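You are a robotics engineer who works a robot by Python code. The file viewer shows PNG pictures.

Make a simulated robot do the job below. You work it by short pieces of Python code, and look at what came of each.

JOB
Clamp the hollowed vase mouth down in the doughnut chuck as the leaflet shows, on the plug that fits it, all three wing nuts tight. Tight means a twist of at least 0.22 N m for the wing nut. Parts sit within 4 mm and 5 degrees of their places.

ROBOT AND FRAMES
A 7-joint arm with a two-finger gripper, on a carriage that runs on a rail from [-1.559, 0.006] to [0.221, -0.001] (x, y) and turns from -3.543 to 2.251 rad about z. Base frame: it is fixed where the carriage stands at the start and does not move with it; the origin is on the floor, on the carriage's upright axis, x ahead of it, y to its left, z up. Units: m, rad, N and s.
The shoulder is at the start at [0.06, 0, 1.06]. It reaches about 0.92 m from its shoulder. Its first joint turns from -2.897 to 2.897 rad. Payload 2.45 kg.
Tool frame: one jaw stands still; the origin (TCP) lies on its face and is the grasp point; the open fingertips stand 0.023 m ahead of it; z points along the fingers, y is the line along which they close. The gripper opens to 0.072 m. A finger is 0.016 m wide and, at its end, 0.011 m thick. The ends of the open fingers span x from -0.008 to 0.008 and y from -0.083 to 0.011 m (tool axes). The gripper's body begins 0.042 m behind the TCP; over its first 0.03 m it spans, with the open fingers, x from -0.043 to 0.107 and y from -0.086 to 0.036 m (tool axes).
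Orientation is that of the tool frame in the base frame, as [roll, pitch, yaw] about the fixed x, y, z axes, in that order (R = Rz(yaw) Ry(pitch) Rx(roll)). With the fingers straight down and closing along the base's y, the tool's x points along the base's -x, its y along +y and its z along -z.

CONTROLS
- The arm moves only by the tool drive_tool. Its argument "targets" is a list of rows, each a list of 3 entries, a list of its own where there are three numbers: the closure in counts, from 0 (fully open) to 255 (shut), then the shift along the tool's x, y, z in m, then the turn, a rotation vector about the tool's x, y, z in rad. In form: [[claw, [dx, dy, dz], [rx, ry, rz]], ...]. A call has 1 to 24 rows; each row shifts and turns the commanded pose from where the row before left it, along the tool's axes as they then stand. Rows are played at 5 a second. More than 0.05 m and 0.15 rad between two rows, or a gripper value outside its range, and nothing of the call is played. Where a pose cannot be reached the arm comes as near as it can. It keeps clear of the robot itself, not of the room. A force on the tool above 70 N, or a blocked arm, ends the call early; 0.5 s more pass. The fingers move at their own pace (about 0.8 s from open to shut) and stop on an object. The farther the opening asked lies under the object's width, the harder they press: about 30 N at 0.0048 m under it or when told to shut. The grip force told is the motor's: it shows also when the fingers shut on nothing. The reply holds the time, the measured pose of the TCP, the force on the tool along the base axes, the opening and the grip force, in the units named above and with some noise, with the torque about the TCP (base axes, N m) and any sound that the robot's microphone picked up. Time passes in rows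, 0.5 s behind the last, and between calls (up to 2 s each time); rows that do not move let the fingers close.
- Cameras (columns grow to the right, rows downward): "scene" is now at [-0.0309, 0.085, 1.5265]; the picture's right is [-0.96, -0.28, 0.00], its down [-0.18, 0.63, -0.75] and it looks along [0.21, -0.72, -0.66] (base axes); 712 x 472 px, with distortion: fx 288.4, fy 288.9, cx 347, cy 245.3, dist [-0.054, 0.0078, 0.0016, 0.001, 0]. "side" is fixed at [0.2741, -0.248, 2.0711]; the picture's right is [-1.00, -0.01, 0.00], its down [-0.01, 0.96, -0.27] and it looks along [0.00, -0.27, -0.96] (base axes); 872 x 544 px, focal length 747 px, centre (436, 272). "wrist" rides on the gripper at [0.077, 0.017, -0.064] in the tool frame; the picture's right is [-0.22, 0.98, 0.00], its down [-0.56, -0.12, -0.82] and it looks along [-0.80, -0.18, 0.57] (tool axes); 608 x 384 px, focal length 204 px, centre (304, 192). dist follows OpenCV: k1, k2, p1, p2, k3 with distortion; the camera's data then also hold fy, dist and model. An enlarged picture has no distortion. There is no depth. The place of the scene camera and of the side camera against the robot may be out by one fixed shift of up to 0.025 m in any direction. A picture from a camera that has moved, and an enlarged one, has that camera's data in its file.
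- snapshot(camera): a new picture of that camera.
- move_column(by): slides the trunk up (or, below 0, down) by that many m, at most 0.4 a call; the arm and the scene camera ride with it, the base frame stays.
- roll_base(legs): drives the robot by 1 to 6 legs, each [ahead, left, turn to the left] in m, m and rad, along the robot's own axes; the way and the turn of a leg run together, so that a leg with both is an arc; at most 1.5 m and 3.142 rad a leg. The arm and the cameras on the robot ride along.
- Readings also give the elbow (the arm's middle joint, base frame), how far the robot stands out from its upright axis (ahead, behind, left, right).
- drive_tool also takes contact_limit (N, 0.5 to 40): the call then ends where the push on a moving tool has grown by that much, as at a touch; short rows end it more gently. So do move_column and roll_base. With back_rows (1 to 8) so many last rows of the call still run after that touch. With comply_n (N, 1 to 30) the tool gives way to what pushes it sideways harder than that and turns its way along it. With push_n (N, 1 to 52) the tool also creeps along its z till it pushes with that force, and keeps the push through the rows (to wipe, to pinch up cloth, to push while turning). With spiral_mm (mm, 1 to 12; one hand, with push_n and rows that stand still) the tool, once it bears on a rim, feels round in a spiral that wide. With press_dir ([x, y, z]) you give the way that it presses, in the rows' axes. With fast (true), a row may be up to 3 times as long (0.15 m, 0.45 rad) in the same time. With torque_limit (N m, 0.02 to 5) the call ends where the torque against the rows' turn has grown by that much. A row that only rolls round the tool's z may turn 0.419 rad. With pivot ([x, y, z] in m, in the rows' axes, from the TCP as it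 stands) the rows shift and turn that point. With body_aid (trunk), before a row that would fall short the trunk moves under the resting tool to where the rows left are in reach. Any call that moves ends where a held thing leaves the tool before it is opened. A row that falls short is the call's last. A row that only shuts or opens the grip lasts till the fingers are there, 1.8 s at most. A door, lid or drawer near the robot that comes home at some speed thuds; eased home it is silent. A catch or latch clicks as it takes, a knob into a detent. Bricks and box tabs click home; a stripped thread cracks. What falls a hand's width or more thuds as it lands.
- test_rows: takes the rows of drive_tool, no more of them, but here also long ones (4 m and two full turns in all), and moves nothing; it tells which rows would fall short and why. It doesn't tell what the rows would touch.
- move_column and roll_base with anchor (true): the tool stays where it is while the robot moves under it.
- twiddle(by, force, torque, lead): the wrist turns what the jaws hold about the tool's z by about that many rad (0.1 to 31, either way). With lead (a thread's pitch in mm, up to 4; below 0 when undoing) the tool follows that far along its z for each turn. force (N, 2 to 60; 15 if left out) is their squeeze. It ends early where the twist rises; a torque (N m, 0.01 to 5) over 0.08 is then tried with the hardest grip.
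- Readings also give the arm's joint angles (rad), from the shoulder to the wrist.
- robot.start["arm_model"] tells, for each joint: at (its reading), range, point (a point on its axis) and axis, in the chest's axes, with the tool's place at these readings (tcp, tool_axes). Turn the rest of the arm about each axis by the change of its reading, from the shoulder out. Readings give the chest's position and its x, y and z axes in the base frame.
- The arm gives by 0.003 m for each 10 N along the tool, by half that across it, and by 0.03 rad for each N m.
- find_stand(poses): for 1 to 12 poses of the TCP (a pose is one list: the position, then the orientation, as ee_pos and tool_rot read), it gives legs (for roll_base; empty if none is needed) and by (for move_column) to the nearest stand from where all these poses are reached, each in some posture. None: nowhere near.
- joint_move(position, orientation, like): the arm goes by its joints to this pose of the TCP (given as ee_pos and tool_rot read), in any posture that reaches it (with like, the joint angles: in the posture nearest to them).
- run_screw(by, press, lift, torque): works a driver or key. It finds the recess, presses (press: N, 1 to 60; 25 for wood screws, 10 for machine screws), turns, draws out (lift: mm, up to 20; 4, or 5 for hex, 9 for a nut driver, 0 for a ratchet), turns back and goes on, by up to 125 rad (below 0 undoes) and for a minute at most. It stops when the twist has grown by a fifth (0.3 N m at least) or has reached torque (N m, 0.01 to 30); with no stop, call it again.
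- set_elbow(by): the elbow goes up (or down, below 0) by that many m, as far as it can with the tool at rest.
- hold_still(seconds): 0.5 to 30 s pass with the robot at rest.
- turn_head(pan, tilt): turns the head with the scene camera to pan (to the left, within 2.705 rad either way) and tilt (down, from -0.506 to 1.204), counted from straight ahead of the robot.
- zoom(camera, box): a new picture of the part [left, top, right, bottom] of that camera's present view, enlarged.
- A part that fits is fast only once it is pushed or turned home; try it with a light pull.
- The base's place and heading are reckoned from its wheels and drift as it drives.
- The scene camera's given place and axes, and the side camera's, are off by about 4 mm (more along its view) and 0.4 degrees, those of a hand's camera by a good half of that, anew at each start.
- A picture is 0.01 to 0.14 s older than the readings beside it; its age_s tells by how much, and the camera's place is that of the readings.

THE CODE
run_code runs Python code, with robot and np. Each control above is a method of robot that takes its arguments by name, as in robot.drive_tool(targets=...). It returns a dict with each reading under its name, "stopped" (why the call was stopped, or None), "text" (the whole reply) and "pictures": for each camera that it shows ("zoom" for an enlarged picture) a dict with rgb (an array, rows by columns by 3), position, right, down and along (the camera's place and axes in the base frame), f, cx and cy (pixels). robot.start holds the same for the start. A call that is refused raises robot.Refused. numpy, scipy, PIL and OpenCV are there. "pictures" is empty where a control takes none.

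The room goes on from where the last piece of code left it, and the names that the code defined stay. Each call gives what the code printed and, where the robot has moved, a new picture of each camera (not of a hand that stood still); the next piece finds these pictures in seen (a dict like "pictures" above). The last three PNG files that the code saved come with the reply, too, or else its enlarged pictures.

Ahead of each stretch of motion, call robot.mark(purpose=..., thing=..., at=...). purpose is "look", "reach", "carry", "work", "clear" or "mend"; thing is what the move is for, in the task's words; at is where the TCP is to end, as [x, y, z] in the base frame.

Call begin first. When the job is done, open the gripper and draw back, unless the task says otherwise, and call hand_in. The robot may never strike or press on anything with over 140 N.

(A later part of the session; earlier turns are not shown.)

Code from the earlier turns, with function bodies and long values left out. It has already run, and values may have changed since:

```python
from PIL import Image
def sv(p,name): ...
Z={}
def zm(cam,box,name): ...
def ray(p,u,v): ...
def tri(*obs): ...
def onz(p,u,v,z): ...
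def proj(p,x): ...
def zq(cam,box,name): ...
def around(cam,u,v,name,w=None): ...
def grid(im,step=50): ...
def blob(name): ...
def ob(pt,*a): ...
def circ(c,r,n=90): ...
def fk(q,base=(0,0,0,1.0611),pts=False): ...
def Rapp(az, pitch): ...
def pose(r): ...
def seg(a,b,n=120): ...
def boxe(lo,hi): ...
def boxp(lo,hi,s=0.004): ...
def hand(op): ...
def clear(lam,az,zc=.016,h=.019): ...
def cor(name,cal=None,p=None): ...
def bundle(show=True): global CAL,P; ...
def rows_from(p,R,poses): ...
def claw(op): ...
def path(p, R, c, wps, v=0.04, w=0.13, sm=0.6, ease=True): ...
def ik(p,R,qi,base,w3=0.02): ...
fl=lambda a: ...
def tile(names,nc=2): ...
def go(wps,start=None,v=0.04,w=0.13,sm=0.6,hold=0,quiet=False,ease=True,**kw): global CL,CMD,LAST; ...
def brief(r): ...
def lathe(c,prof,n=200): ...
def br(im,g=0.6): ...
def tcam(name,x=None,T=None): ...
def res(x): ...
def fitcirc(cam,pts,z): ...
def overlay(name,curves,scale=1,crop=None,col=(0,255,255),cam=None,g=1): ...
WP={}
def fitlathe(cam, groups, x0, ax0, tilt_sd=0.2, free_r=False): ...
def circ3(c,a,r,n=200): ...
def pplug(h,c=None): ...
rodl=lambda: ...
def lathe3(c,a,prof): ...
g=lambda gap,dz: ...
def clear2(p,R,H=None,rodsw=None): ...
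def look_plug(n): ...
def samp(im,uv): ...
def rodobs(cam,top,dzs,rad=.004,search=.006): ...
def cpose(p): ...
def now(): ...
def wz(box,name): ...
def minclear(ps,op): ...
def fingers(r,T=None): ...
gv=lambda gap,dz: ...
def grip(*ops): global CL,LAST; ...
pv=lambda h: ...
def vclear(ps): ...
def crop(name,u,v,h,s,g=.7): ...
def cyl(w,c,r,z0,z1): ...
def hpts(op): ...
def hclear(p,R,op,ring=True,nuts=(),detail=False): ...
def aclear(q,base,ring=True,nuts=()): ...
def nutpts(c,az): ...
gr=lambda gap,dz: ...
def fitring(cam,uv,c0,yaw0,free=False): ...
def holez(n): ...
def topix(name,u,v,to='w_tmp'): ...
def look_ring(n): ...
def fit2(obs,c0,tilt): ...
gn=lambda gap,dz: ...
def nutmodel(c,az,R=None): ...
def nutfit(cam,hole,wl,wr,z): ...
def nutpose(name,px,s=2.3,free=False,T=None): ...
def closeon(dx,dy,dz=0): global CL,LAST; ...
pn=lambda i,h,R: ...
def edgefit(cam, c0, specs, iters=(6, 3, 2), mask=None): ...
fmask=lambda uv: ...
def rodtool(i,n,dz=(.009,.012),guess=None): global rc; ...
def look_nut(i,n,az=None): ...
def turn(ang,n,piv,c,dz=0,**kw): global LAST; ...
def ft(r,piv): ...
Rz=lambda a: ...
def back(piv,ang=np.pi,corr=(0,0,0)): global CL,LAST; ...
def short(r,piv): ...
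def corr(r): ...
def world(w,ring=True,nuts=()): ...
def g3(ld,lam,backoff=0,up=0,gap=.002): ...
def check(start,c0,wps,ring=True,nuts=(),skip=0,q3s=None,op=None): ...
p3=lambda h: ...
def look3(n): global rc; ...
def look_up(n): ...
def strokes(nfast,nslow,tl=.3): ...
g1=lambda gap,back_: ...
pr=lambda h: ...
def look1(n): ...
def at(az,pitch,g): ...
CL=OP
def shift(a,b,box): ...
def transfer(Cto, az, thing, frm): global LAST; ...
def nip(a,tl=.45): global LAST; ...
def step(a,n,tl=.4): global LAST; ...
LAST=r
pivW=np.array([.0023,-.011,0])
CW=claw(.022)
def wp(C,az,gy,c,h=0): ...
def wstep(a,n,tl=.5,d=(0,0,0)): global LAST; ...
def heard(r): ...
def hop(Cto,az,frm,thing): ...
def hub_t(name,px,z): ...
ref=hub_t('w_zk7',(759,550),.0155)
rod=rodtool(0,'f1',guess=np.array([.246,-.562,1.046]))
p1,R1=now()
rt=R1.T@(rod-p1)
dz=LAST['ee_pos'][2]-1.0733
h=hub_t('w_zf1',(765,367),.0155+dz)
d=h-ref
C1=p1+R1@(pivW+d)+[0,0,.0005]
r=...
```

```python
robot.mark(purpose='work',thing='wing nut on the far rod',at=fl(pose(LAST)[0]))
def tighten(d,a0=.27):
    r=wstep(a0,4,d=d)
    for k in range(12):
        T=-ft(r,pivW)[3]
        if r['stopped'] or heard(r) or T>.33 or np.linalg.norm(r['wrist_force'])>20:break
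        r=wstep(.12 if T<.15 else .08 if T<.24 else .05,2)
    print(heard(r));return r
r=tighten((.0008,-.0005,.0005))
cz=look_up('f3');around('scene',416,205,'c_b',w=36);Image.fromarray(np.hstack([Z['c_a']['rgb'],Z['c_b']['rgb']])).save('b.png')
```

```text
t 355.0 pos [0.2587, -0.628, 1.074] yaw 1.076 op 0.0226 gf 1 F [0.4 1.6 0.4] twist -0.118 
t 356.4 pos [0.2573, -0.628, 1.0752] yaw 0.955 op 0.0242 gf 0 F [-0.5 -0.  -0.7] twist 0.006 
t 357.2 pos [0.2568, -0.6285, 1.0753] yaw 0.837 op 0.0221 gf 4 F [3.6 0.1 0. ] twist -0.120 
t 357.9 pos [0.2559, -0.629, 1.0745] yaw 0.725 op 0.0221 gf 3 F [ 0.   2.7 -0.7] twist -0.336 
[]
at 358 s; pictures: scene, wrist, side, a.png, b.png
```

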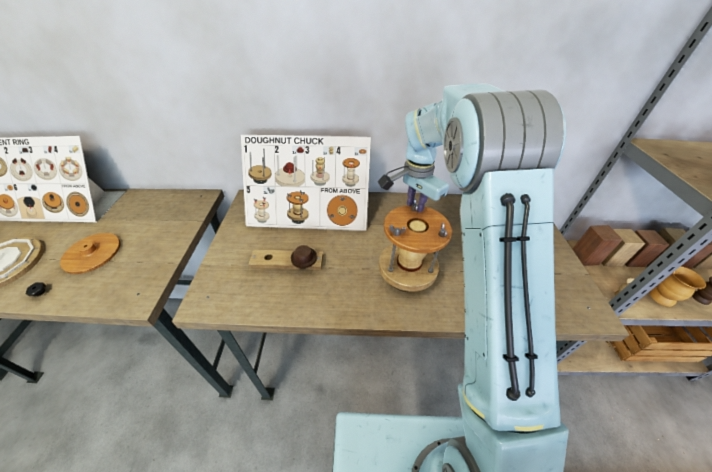

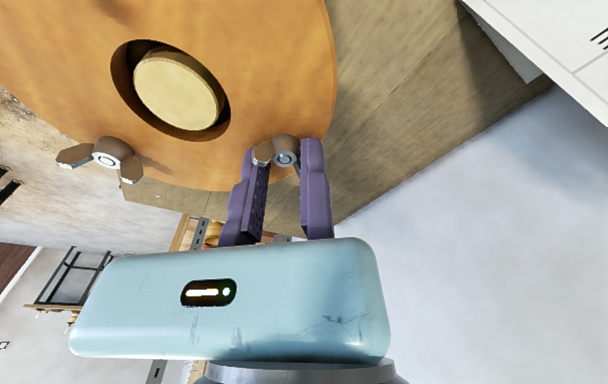

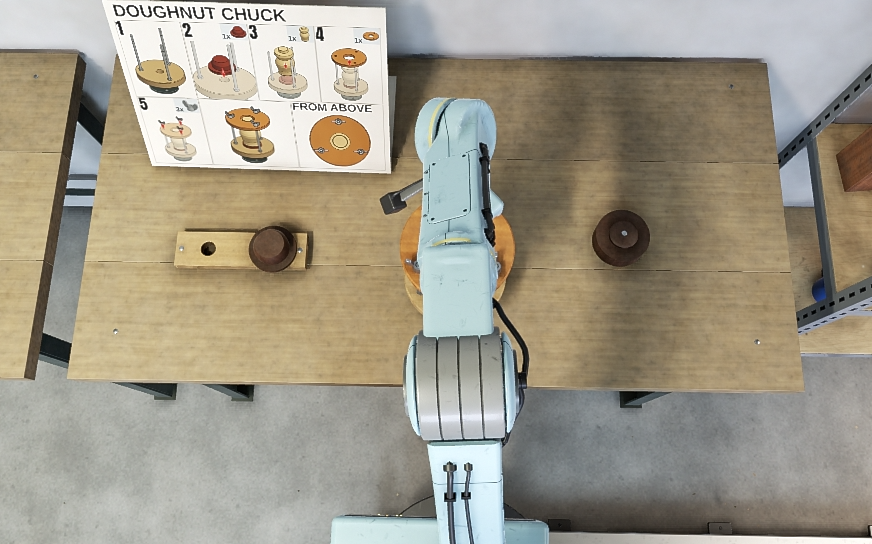

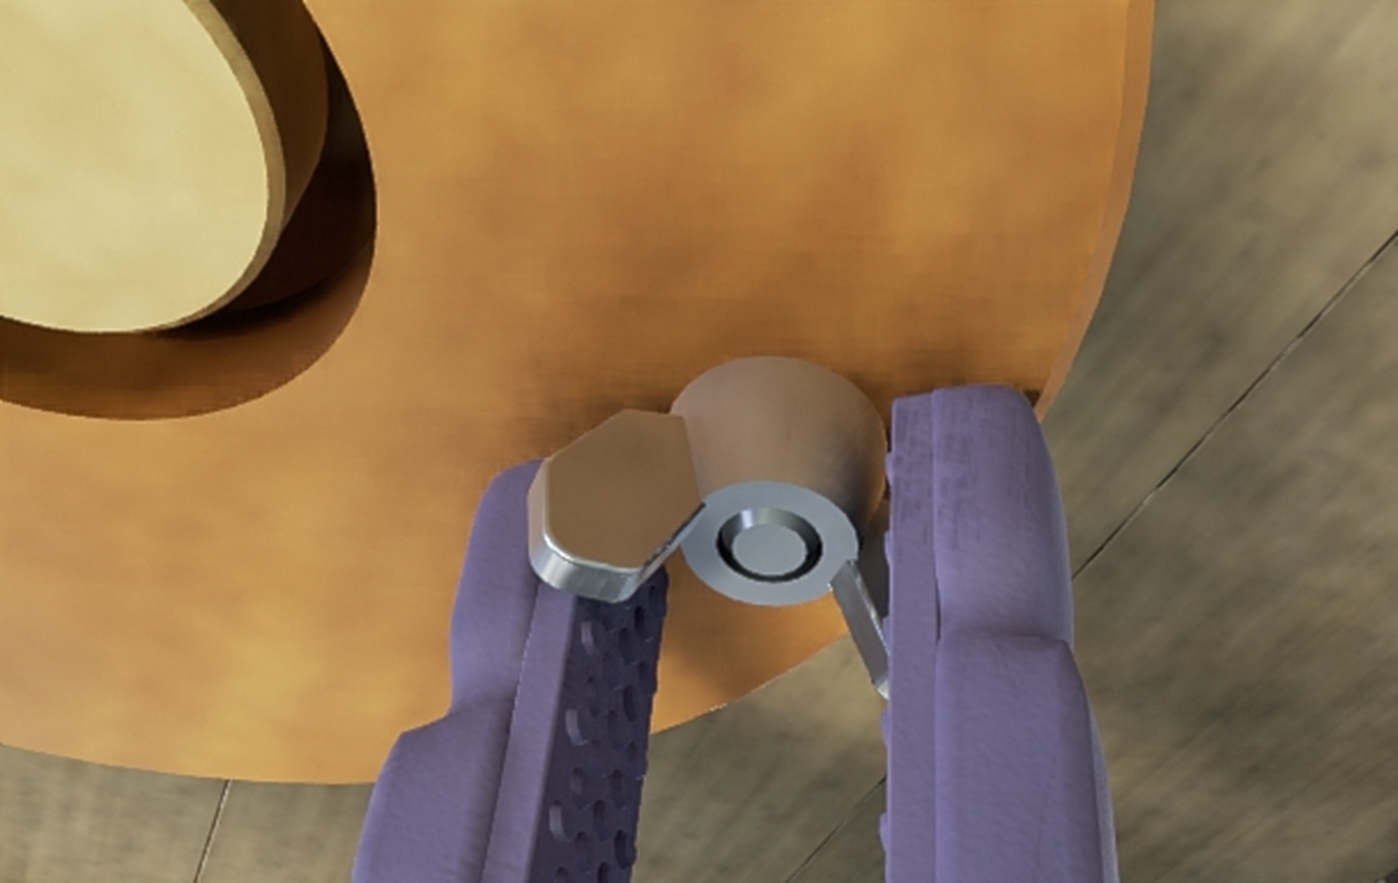

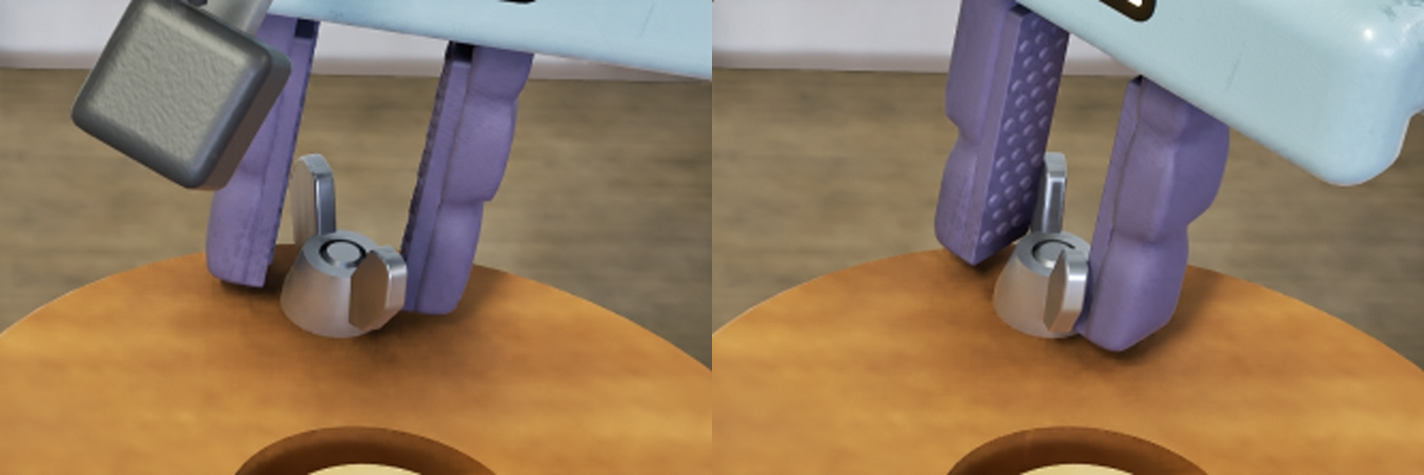

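```python
r=wstep(.03,1);print(heard(r))
around('scene',416,205,'c_c',w=36);Image.fromarray(np.hstack([Z['c_b']['rgb'],Z['c_c']['rgb']])).save('b.png')
if ft(r,pivW)[3]<-.3 and not heard(r):
    p1,R1=pose(r);CF2=p1+R1@pivW;print(CF2)
    r=hop(np.array([.1948,-.5285,1.0738]),68,'wing nut on the far rod','wing nut on the right rod')
    cz=look_up('r1')
```

```text
t 358.4 pos [0.2557, -0.6292, 1.0745] yaw 0.693 op 0.0221 gf 3 F [0.2 1.  0.7] twist -0.305 
[]
[ 0.2504 -0.6193  1.0745]
  q3 -0.138 arm 108.9 q [-0.1   0.37 -0.14  1.77 -0.26  1.18 -0.01]
hand [12.3, 14.0] 12.3
15 rows; t: 361.8; ee_pos: [0.2084, -0.5359, 1.0951]; tool_rot: [-3.138, -0.001, 1.177]; wrist_force: [-1.0, -0.8, 0.3]; wrist_torque: [0.06, -0.02, 0.0]; opening: 0.0276; gripper_force: 0.1; joint angles: [-0.03, 0.379, -0.045, 1.789, -0.291, 1.141, 0.047]; joints allow a turn about the tool's z of: [5.061, -3.665]; stops so far: 1, the hardest at 76 N 
 err [ 0.0015 -0.      0.0003] [ 0.0023  0.0029 -0.0098]
at 362 s; pictures: scene, wrist, side, b.png, a.png
```

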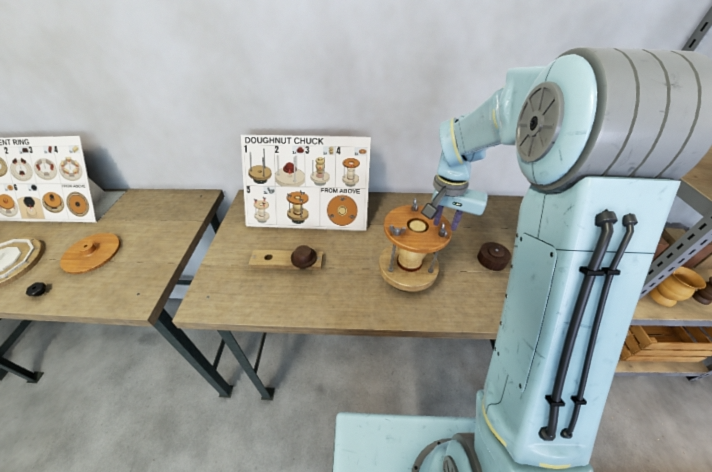

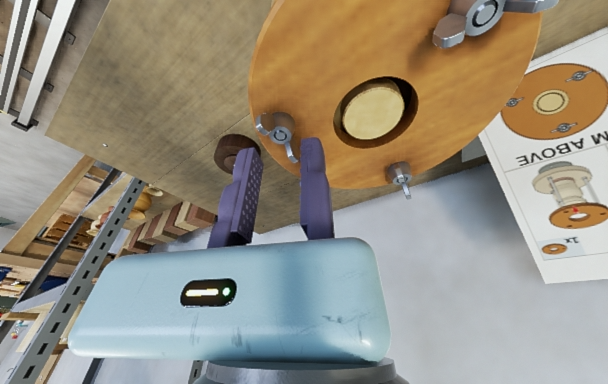

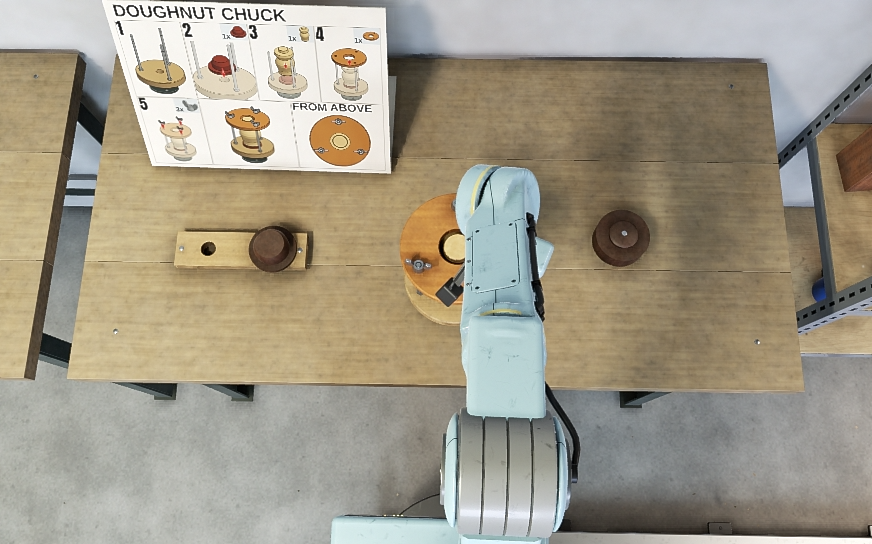

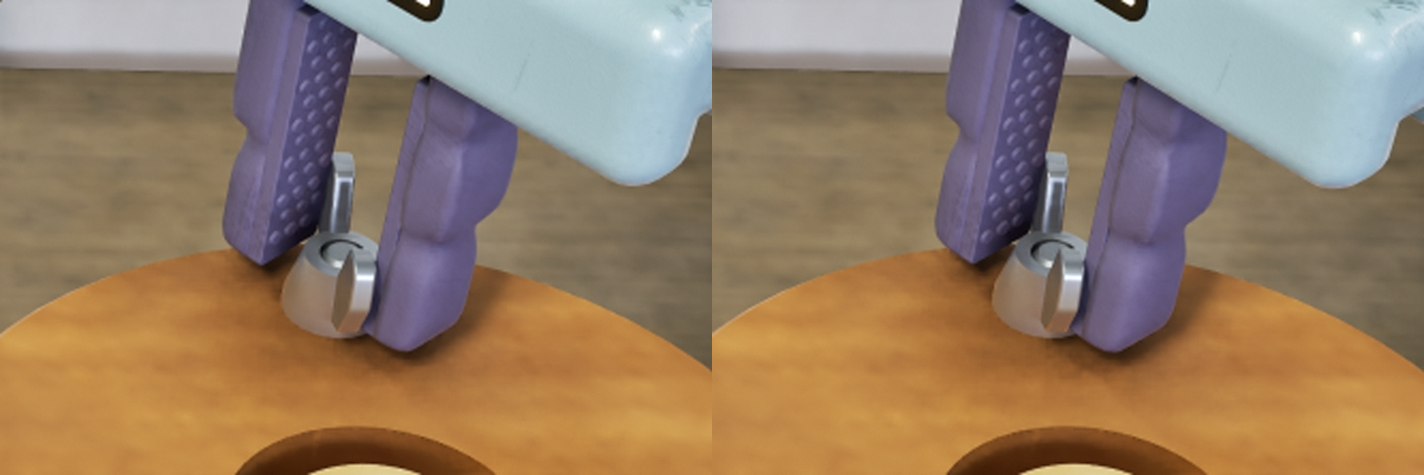

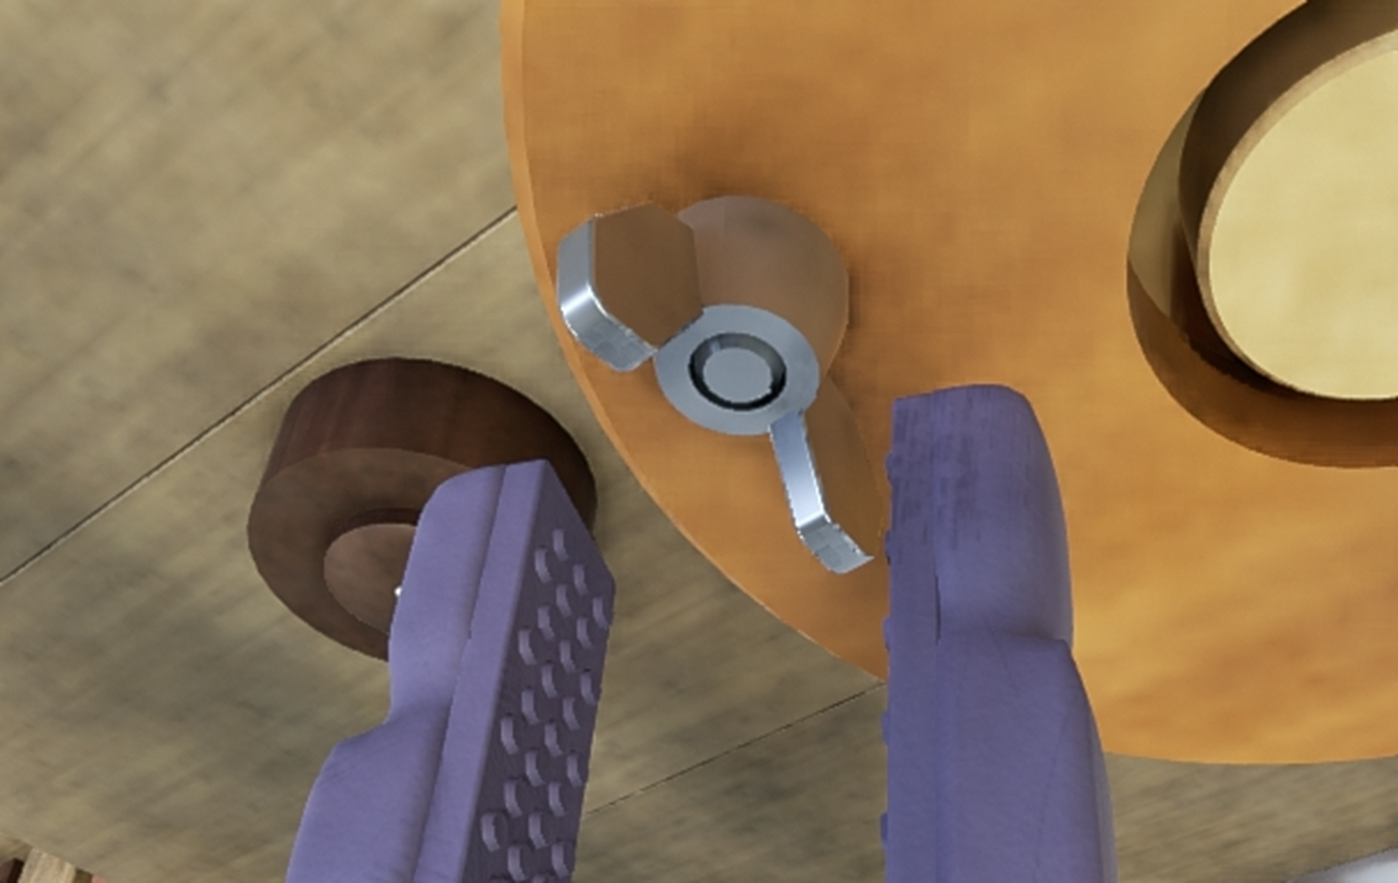

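```python
p1,R1=now();dz=.0205
h=hub_t('w_zr1',(738,371),.0155+dz);o=nutpose('w_zr1',[(738,371),(611,346),(833,549)]);print(h,o)
d=h-ref;print(d);assert np.abs(d[:2]-[0,-.003]).max()<.004
azw=(o[1]+90+90)%180-90;print(azw);assert abs(azw-2)<4
C1=p1+R1@(pivW+d)
r=go([wp(C1,67,.0138,claw(.028),.012),wp(C1,64,.0125,claw(.025),.003),wp(C1,60,.011,CW)],start=(p1,R1),v=.005,contact_limit=5)
cz=look_up('r2');around('scene',443,228,'c_a',w=36);Image.fromarray(Z['c_a']['rgb']).save('b.png')
```

```text
[ 0.0026 -0.0146  0.036 ] (array([ 0.1929, -0.5312,  1.0468]), -88.87438064809434, array([ 0.0016, -0.015 ,  0.0483]), array([ 0.0355,  1.8036, -0.2365, -1.1076,  0.2373, -0.5693]))
[ 0.0015 -0.0027  0.0205]
1.1256193519056552
6 rows; t: 363.4; ee_pos: [0.2046, -0.5341, 1.0728]; tool_rot: [-3.139, -0.001, 1.043]; wrist_force: [-0.6, 0.2, -0.8]; wrist_torque: [-0.02, 0.0, -0.03]; opening: 0.0216; gripper_force: 0.0; joint angles: [-0.047, 0.403, -0.077, 1.822, -0.253, 1.073, 0.18]; joints allow a turn about the tool's z of: [4.887, -3.84]; stops so far: 1, the hardest at 76 N 
 err [ 0.0013  0.003  -0.0018] [ 0.0022  0.0017 -0.0042]
at 363 s; pictures: scene, wrist, side, a.png, b.png
```

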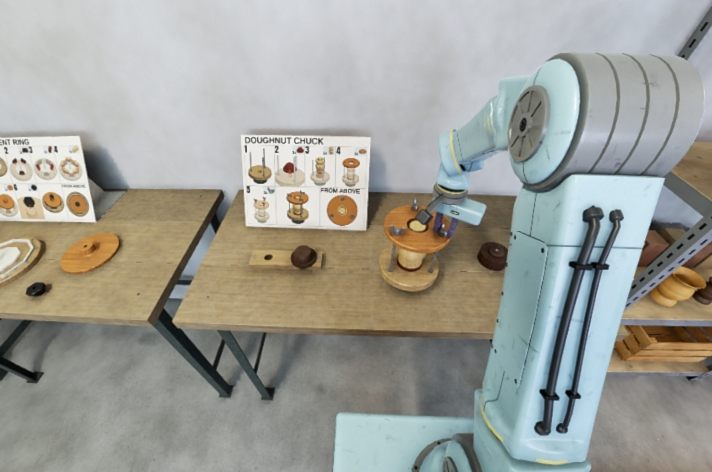

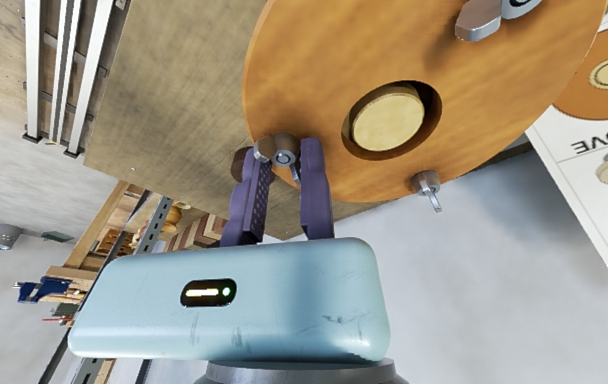

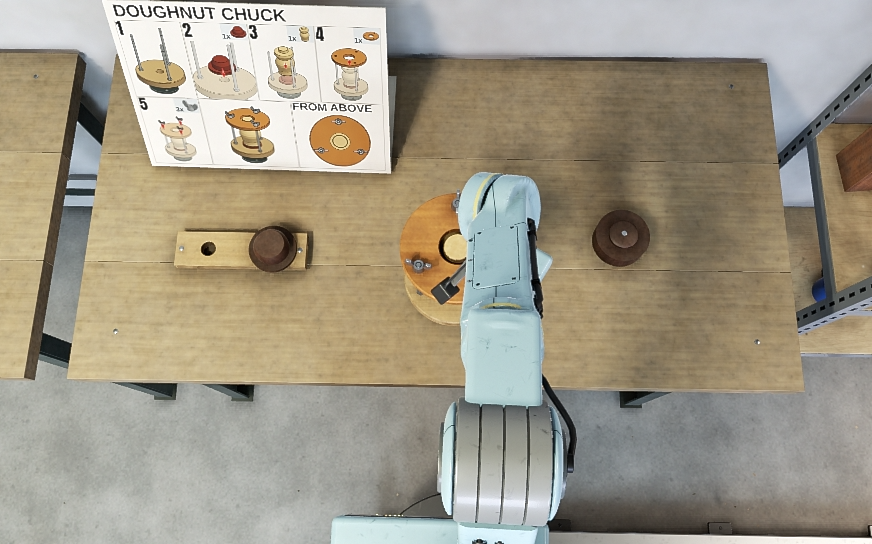

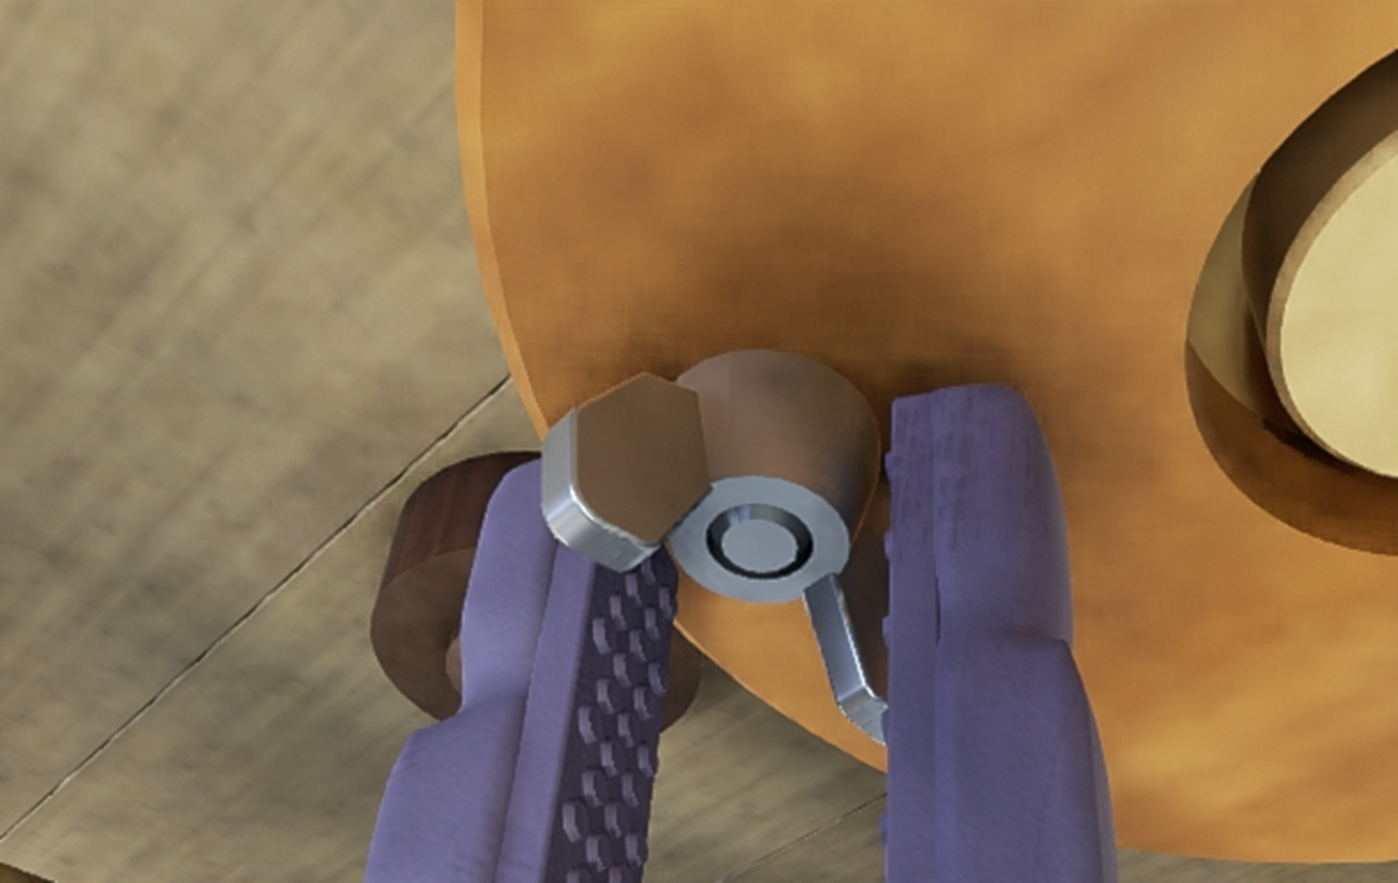

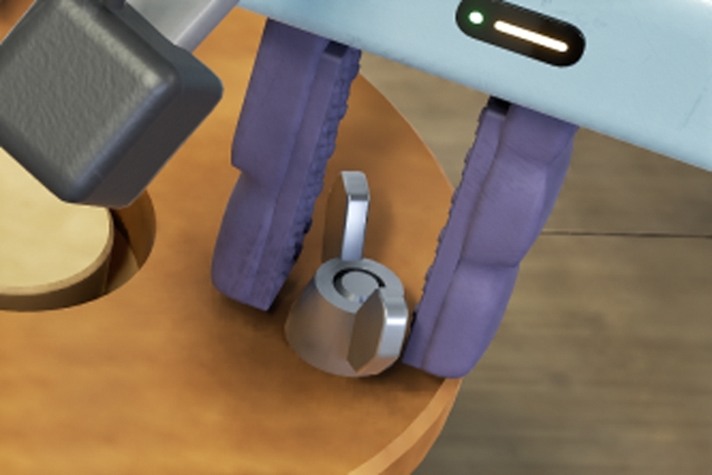

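```python
robot.mark(purpose='work',thing='wing nut on the right rod',at=fl(pose(LAST)[0]))
r=tighten((.0004,-.0002,0),a0=.36)
cz=look_up('r3');around('scene',443,228,'c_b',w=36);Image.fromarray(np.hstack([Z['c_a']['rgb'],Z['c_b']['rgb']])).save('b.png')
```

```text
t 364.4 pos [0.2031, -0.5377, 1.0745] yaw 0.690 op 0.0219 gf 2 F [ 0.8  1.6 -1.3] twist -0.192 
t 365.1 pos [0.2012, -0.5392, 1.0742] yaw 0.613 op 0.0224 gf 2 F [-0.7  4.5 -3.5] twist -0.202 
t 365.8 pos [0.2004, -0.5379, 1.0738] yaw 0.534 op 0.0224 gf 2 F [ 0.4  2.1 -2.1] twist -0.259 
t 366.4 pos [0.1999, -0.5381, 1.0738] yaw 0.478 op 0.0224 gf 3 F [ 0.9  1.5 -1.4] twist -0.244 
t 367.0 pos [0.1989, -0.5379, 1.0745] yaw 0.437 op 0.0224 gf 2 F [ 1.3  1.2 -3. ] twist -0.277 
t 367.6 pos [0.1984, -0.5383, 1.0744] yaw 0.383 op 0.0229 gf 4 F [ 2.9  2.  -2.5] twist -0.266 
t 368.2 pos [0.1982, -0.5395, 1.075] yaw 0.333 op 0.0229 gf 3 F [ 1.3  5.2 -2.2] twist -0.316 
t 368.8 pos [0.1978, -0.5397, 1.0749] yaw 0.286 op 0.0229 gf 4 F [-0.7  0.9 -3.2] twist -0.375 
[]
at 369 s; pictures: scene, wrist, side, a.png, b.png
```

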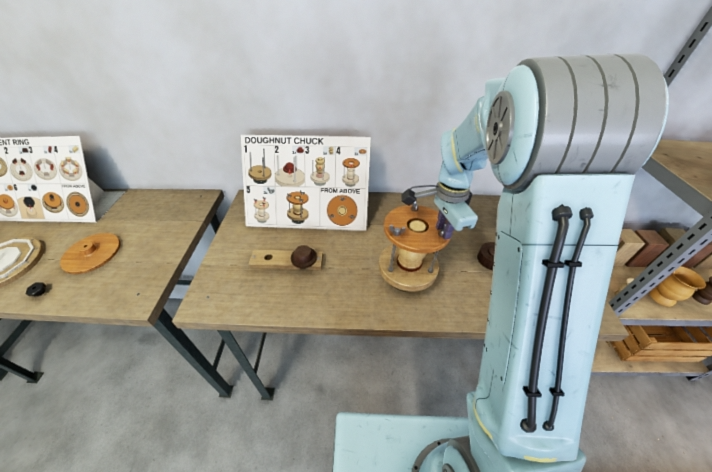

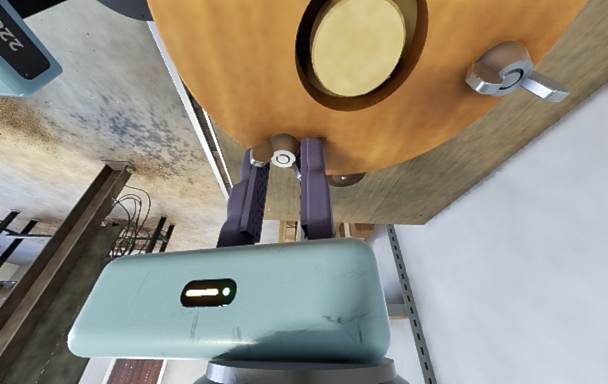

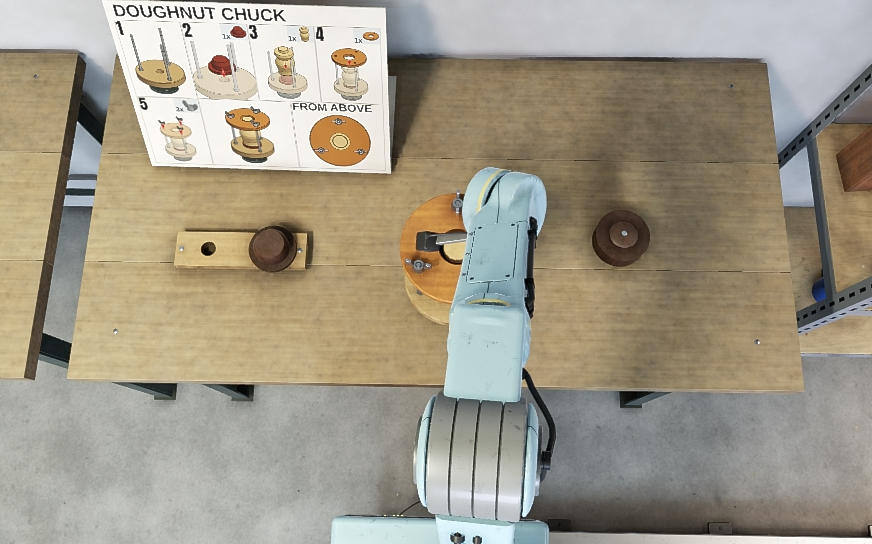

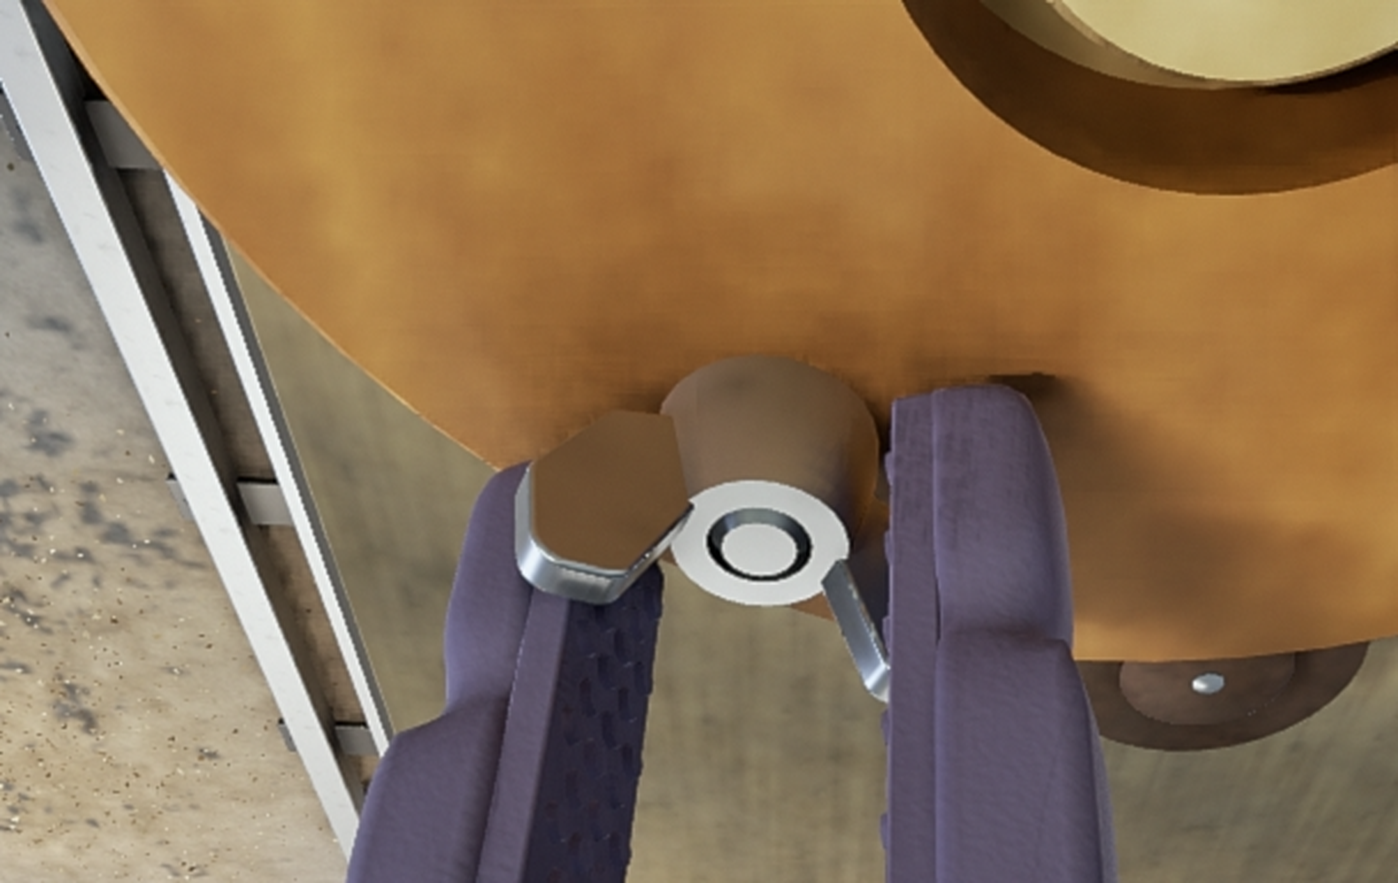

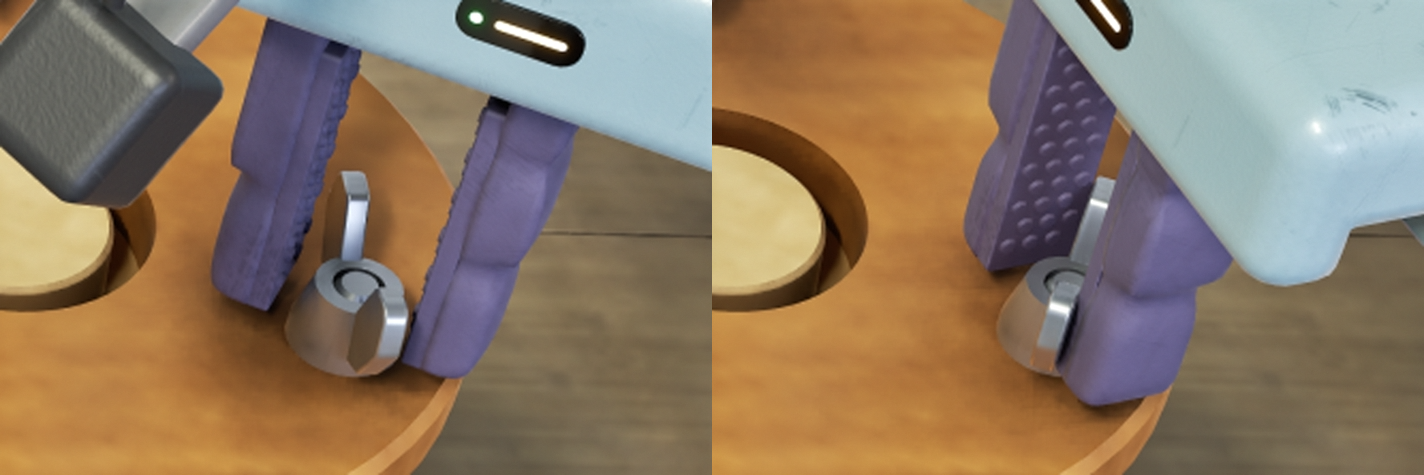

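```python
p1,R1=pose(LAST);az1=np.degrees(np.arctan2(R1[1,0],R1[0,0]));C1=p1+R1@pivW;c=claw(.03)
Re=Rapp(az1+16,90);pe=np.array([.07,-.47,1.19])
wps=[wp(C1,az1+9,.012,c,.001),wp(C1,az1+13,.014,claw(.04),.03),wp(C1+[-.02,.01,0],az1+15,.014,claw(.055),.07),(pe,Re,0)]
h,a=check(wps[1][:2],claw(.04),wps[2:],nuts=(0,1,2));assert h>10 and a>30
robot.mark(purpose='clear',thing='wing nut on the right rod',at=fl(pe))
r=go(wps,start=(p1,R1),v=.02,w=.1,sm=.4);print(heard(r))
zq('scene',[335,195,490,298],'c_end');zq('side',[370,180,546,330],'s_end');zq('side',[100,0,400,180],'s_leaf')
for k,f in (('c_end','a.png'),('s_end','b.png'),('s_leaf','c.png')):
    im=Z[k]['rgb'];Image.fromarray(im).resize((int(im.shape[1]*1.7),int(im.shape[0]*1.7)),Image.LANCZOS).save(f)
```

```text
q3 -0.257 arm 115.9 q [ 0.12  0.21 -0.26  1.73 -0.35  1.43  0.19]
hand [19.3, 26.2] 19.3
14 rows; t: 372.0; ee_pos: [0.0708, -0.4682, 1.1905]; tool_rot: [-3.139, 0.0, 0.55]; wrist_force: [-0.2, 0.2, -0.1]; wrist_torque: [-0.01, 0.04, -0.02]; opening: 0.0713; gripper_force: 0.0; joint angles: [0.084, 0.206, -0.293, 1.742, -0.346, 1.426, 0.206]; joints allow a turn about the tool's z of: [4.712, -3.316]; stops so far: 1, the hardest at 76 N 
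 err [0.0008 0.0018 0.0005] [ 0.0022  0.0014 -0.0153]
[]
at 372 s; pictures: scene, wrist, side, a.png, b.png, c.png
```

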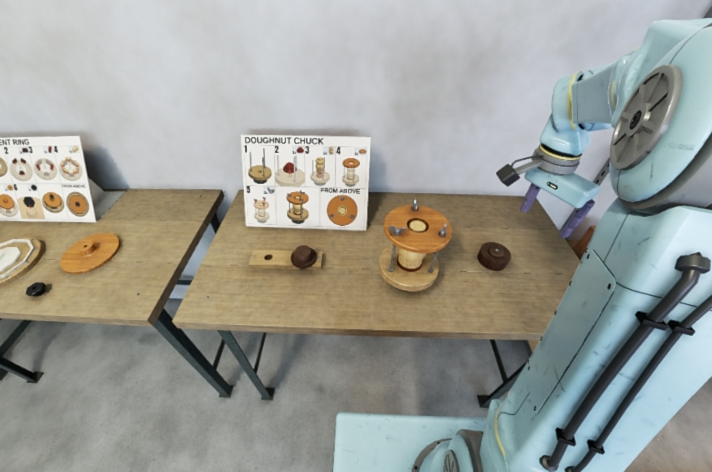

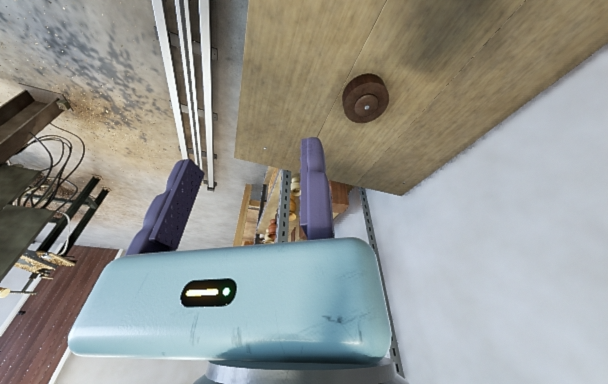

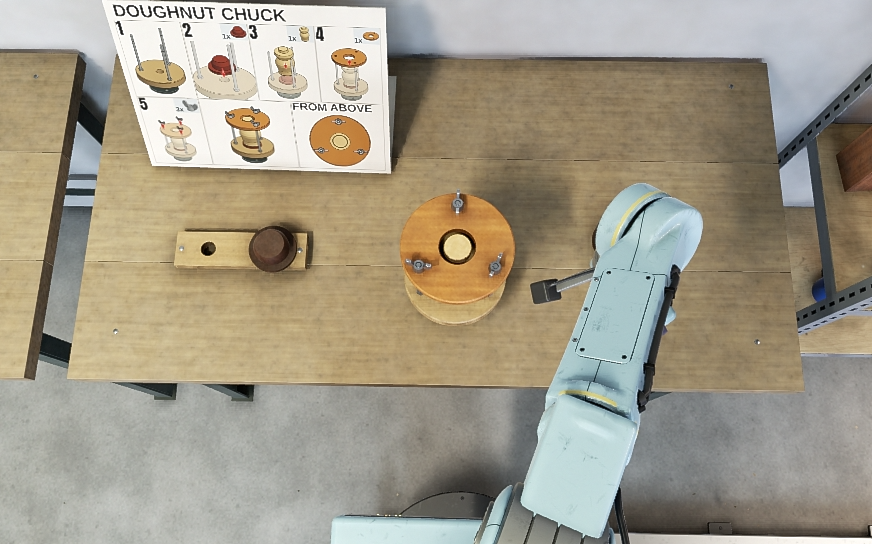

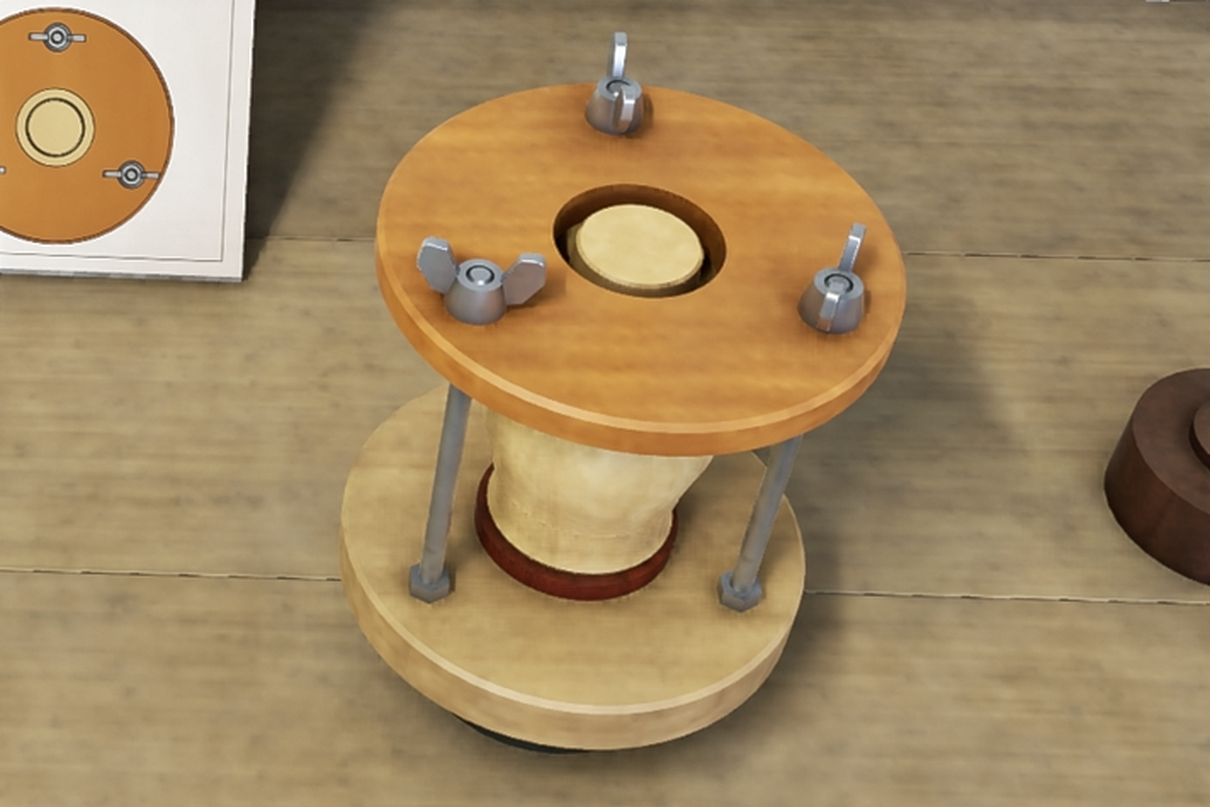

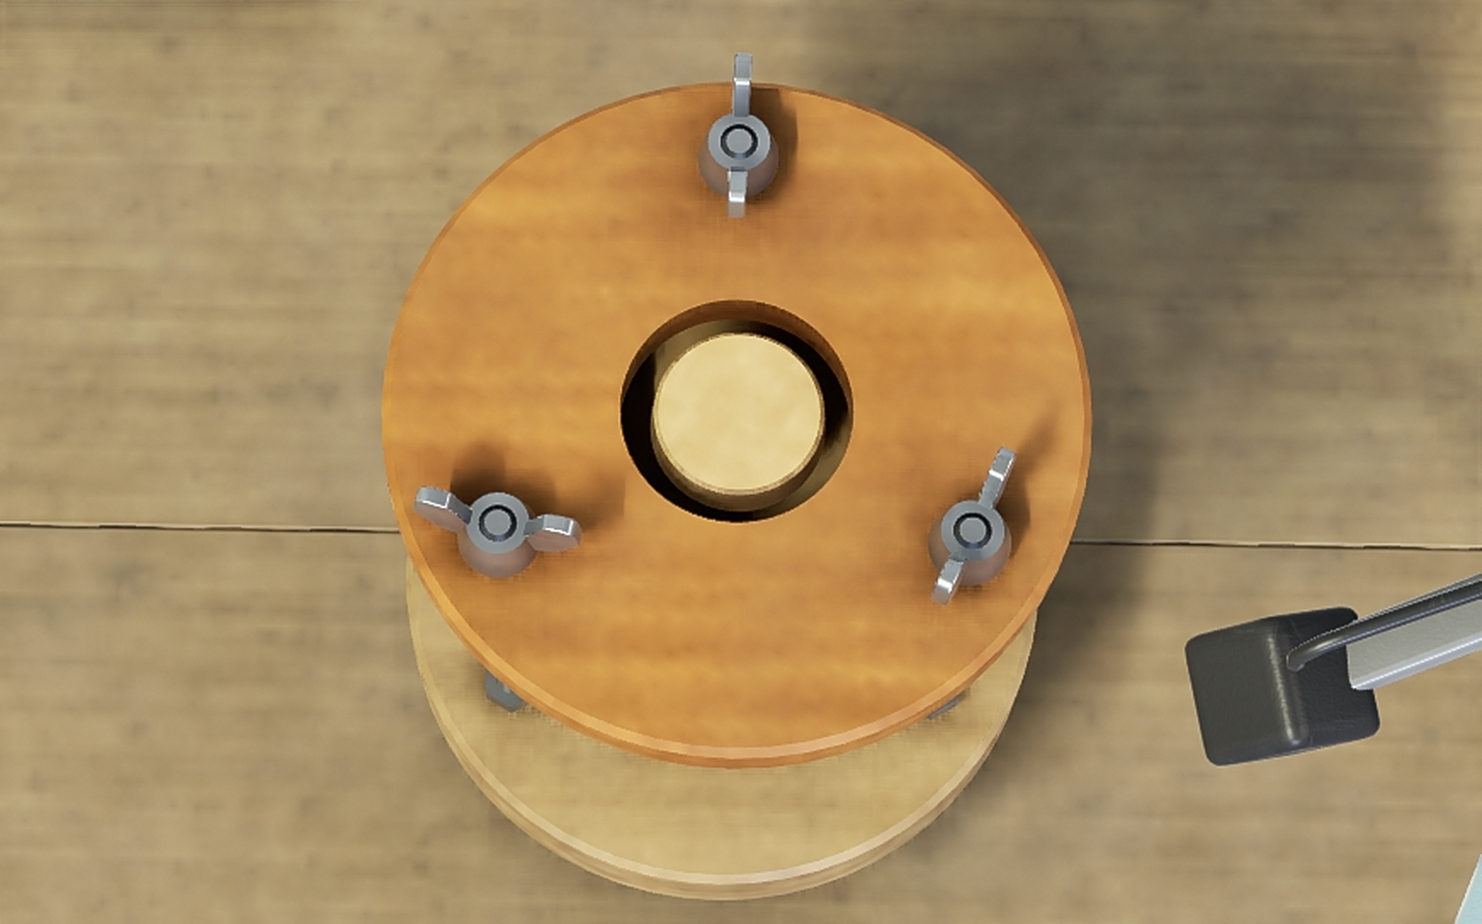

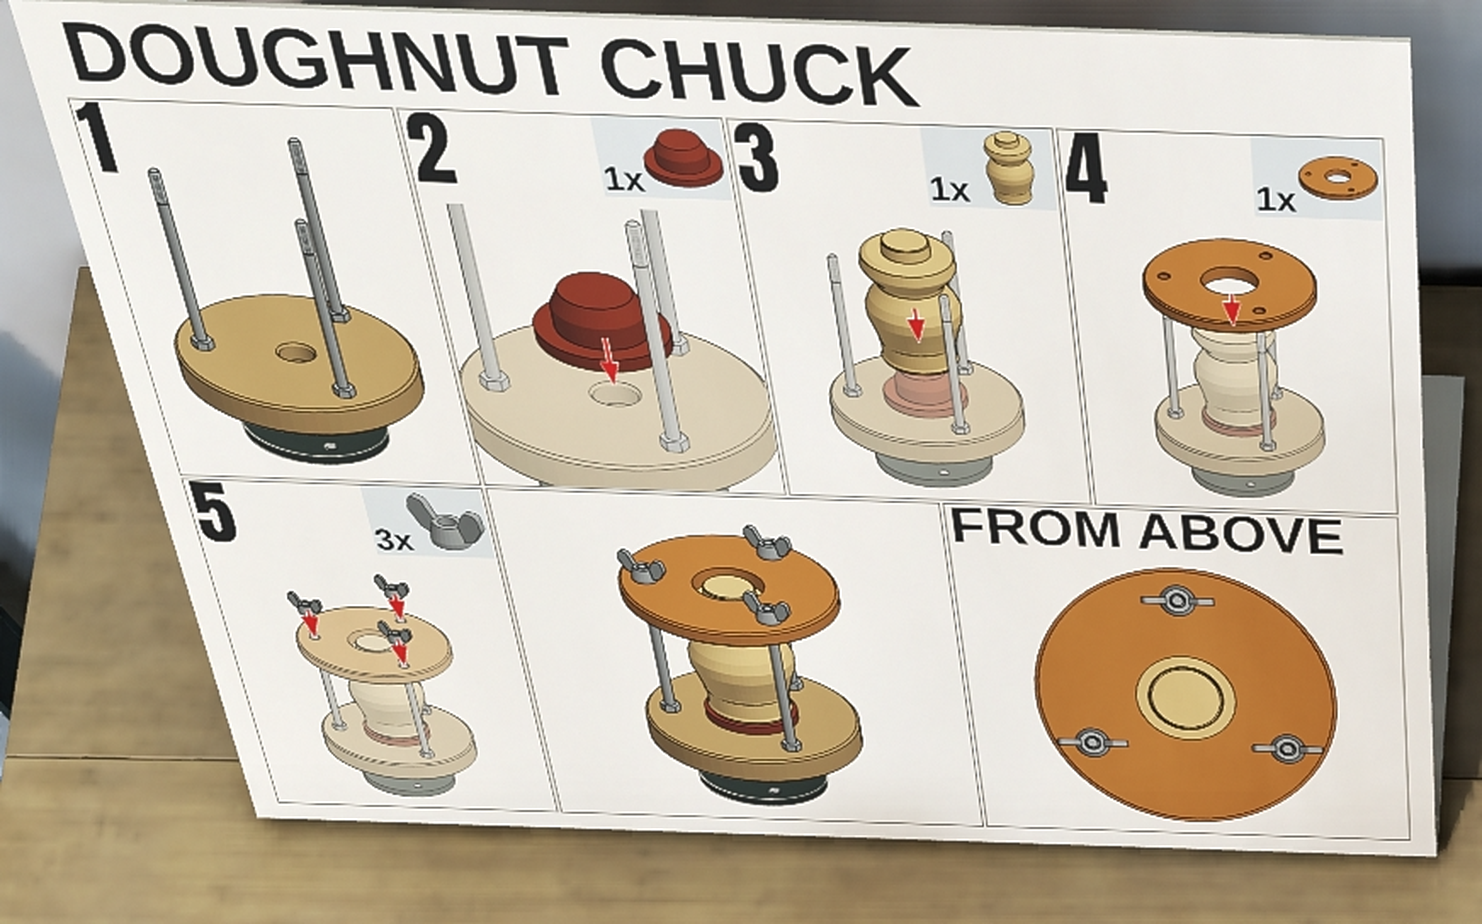

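Request:
hand_in()

```text
Handed in.
```

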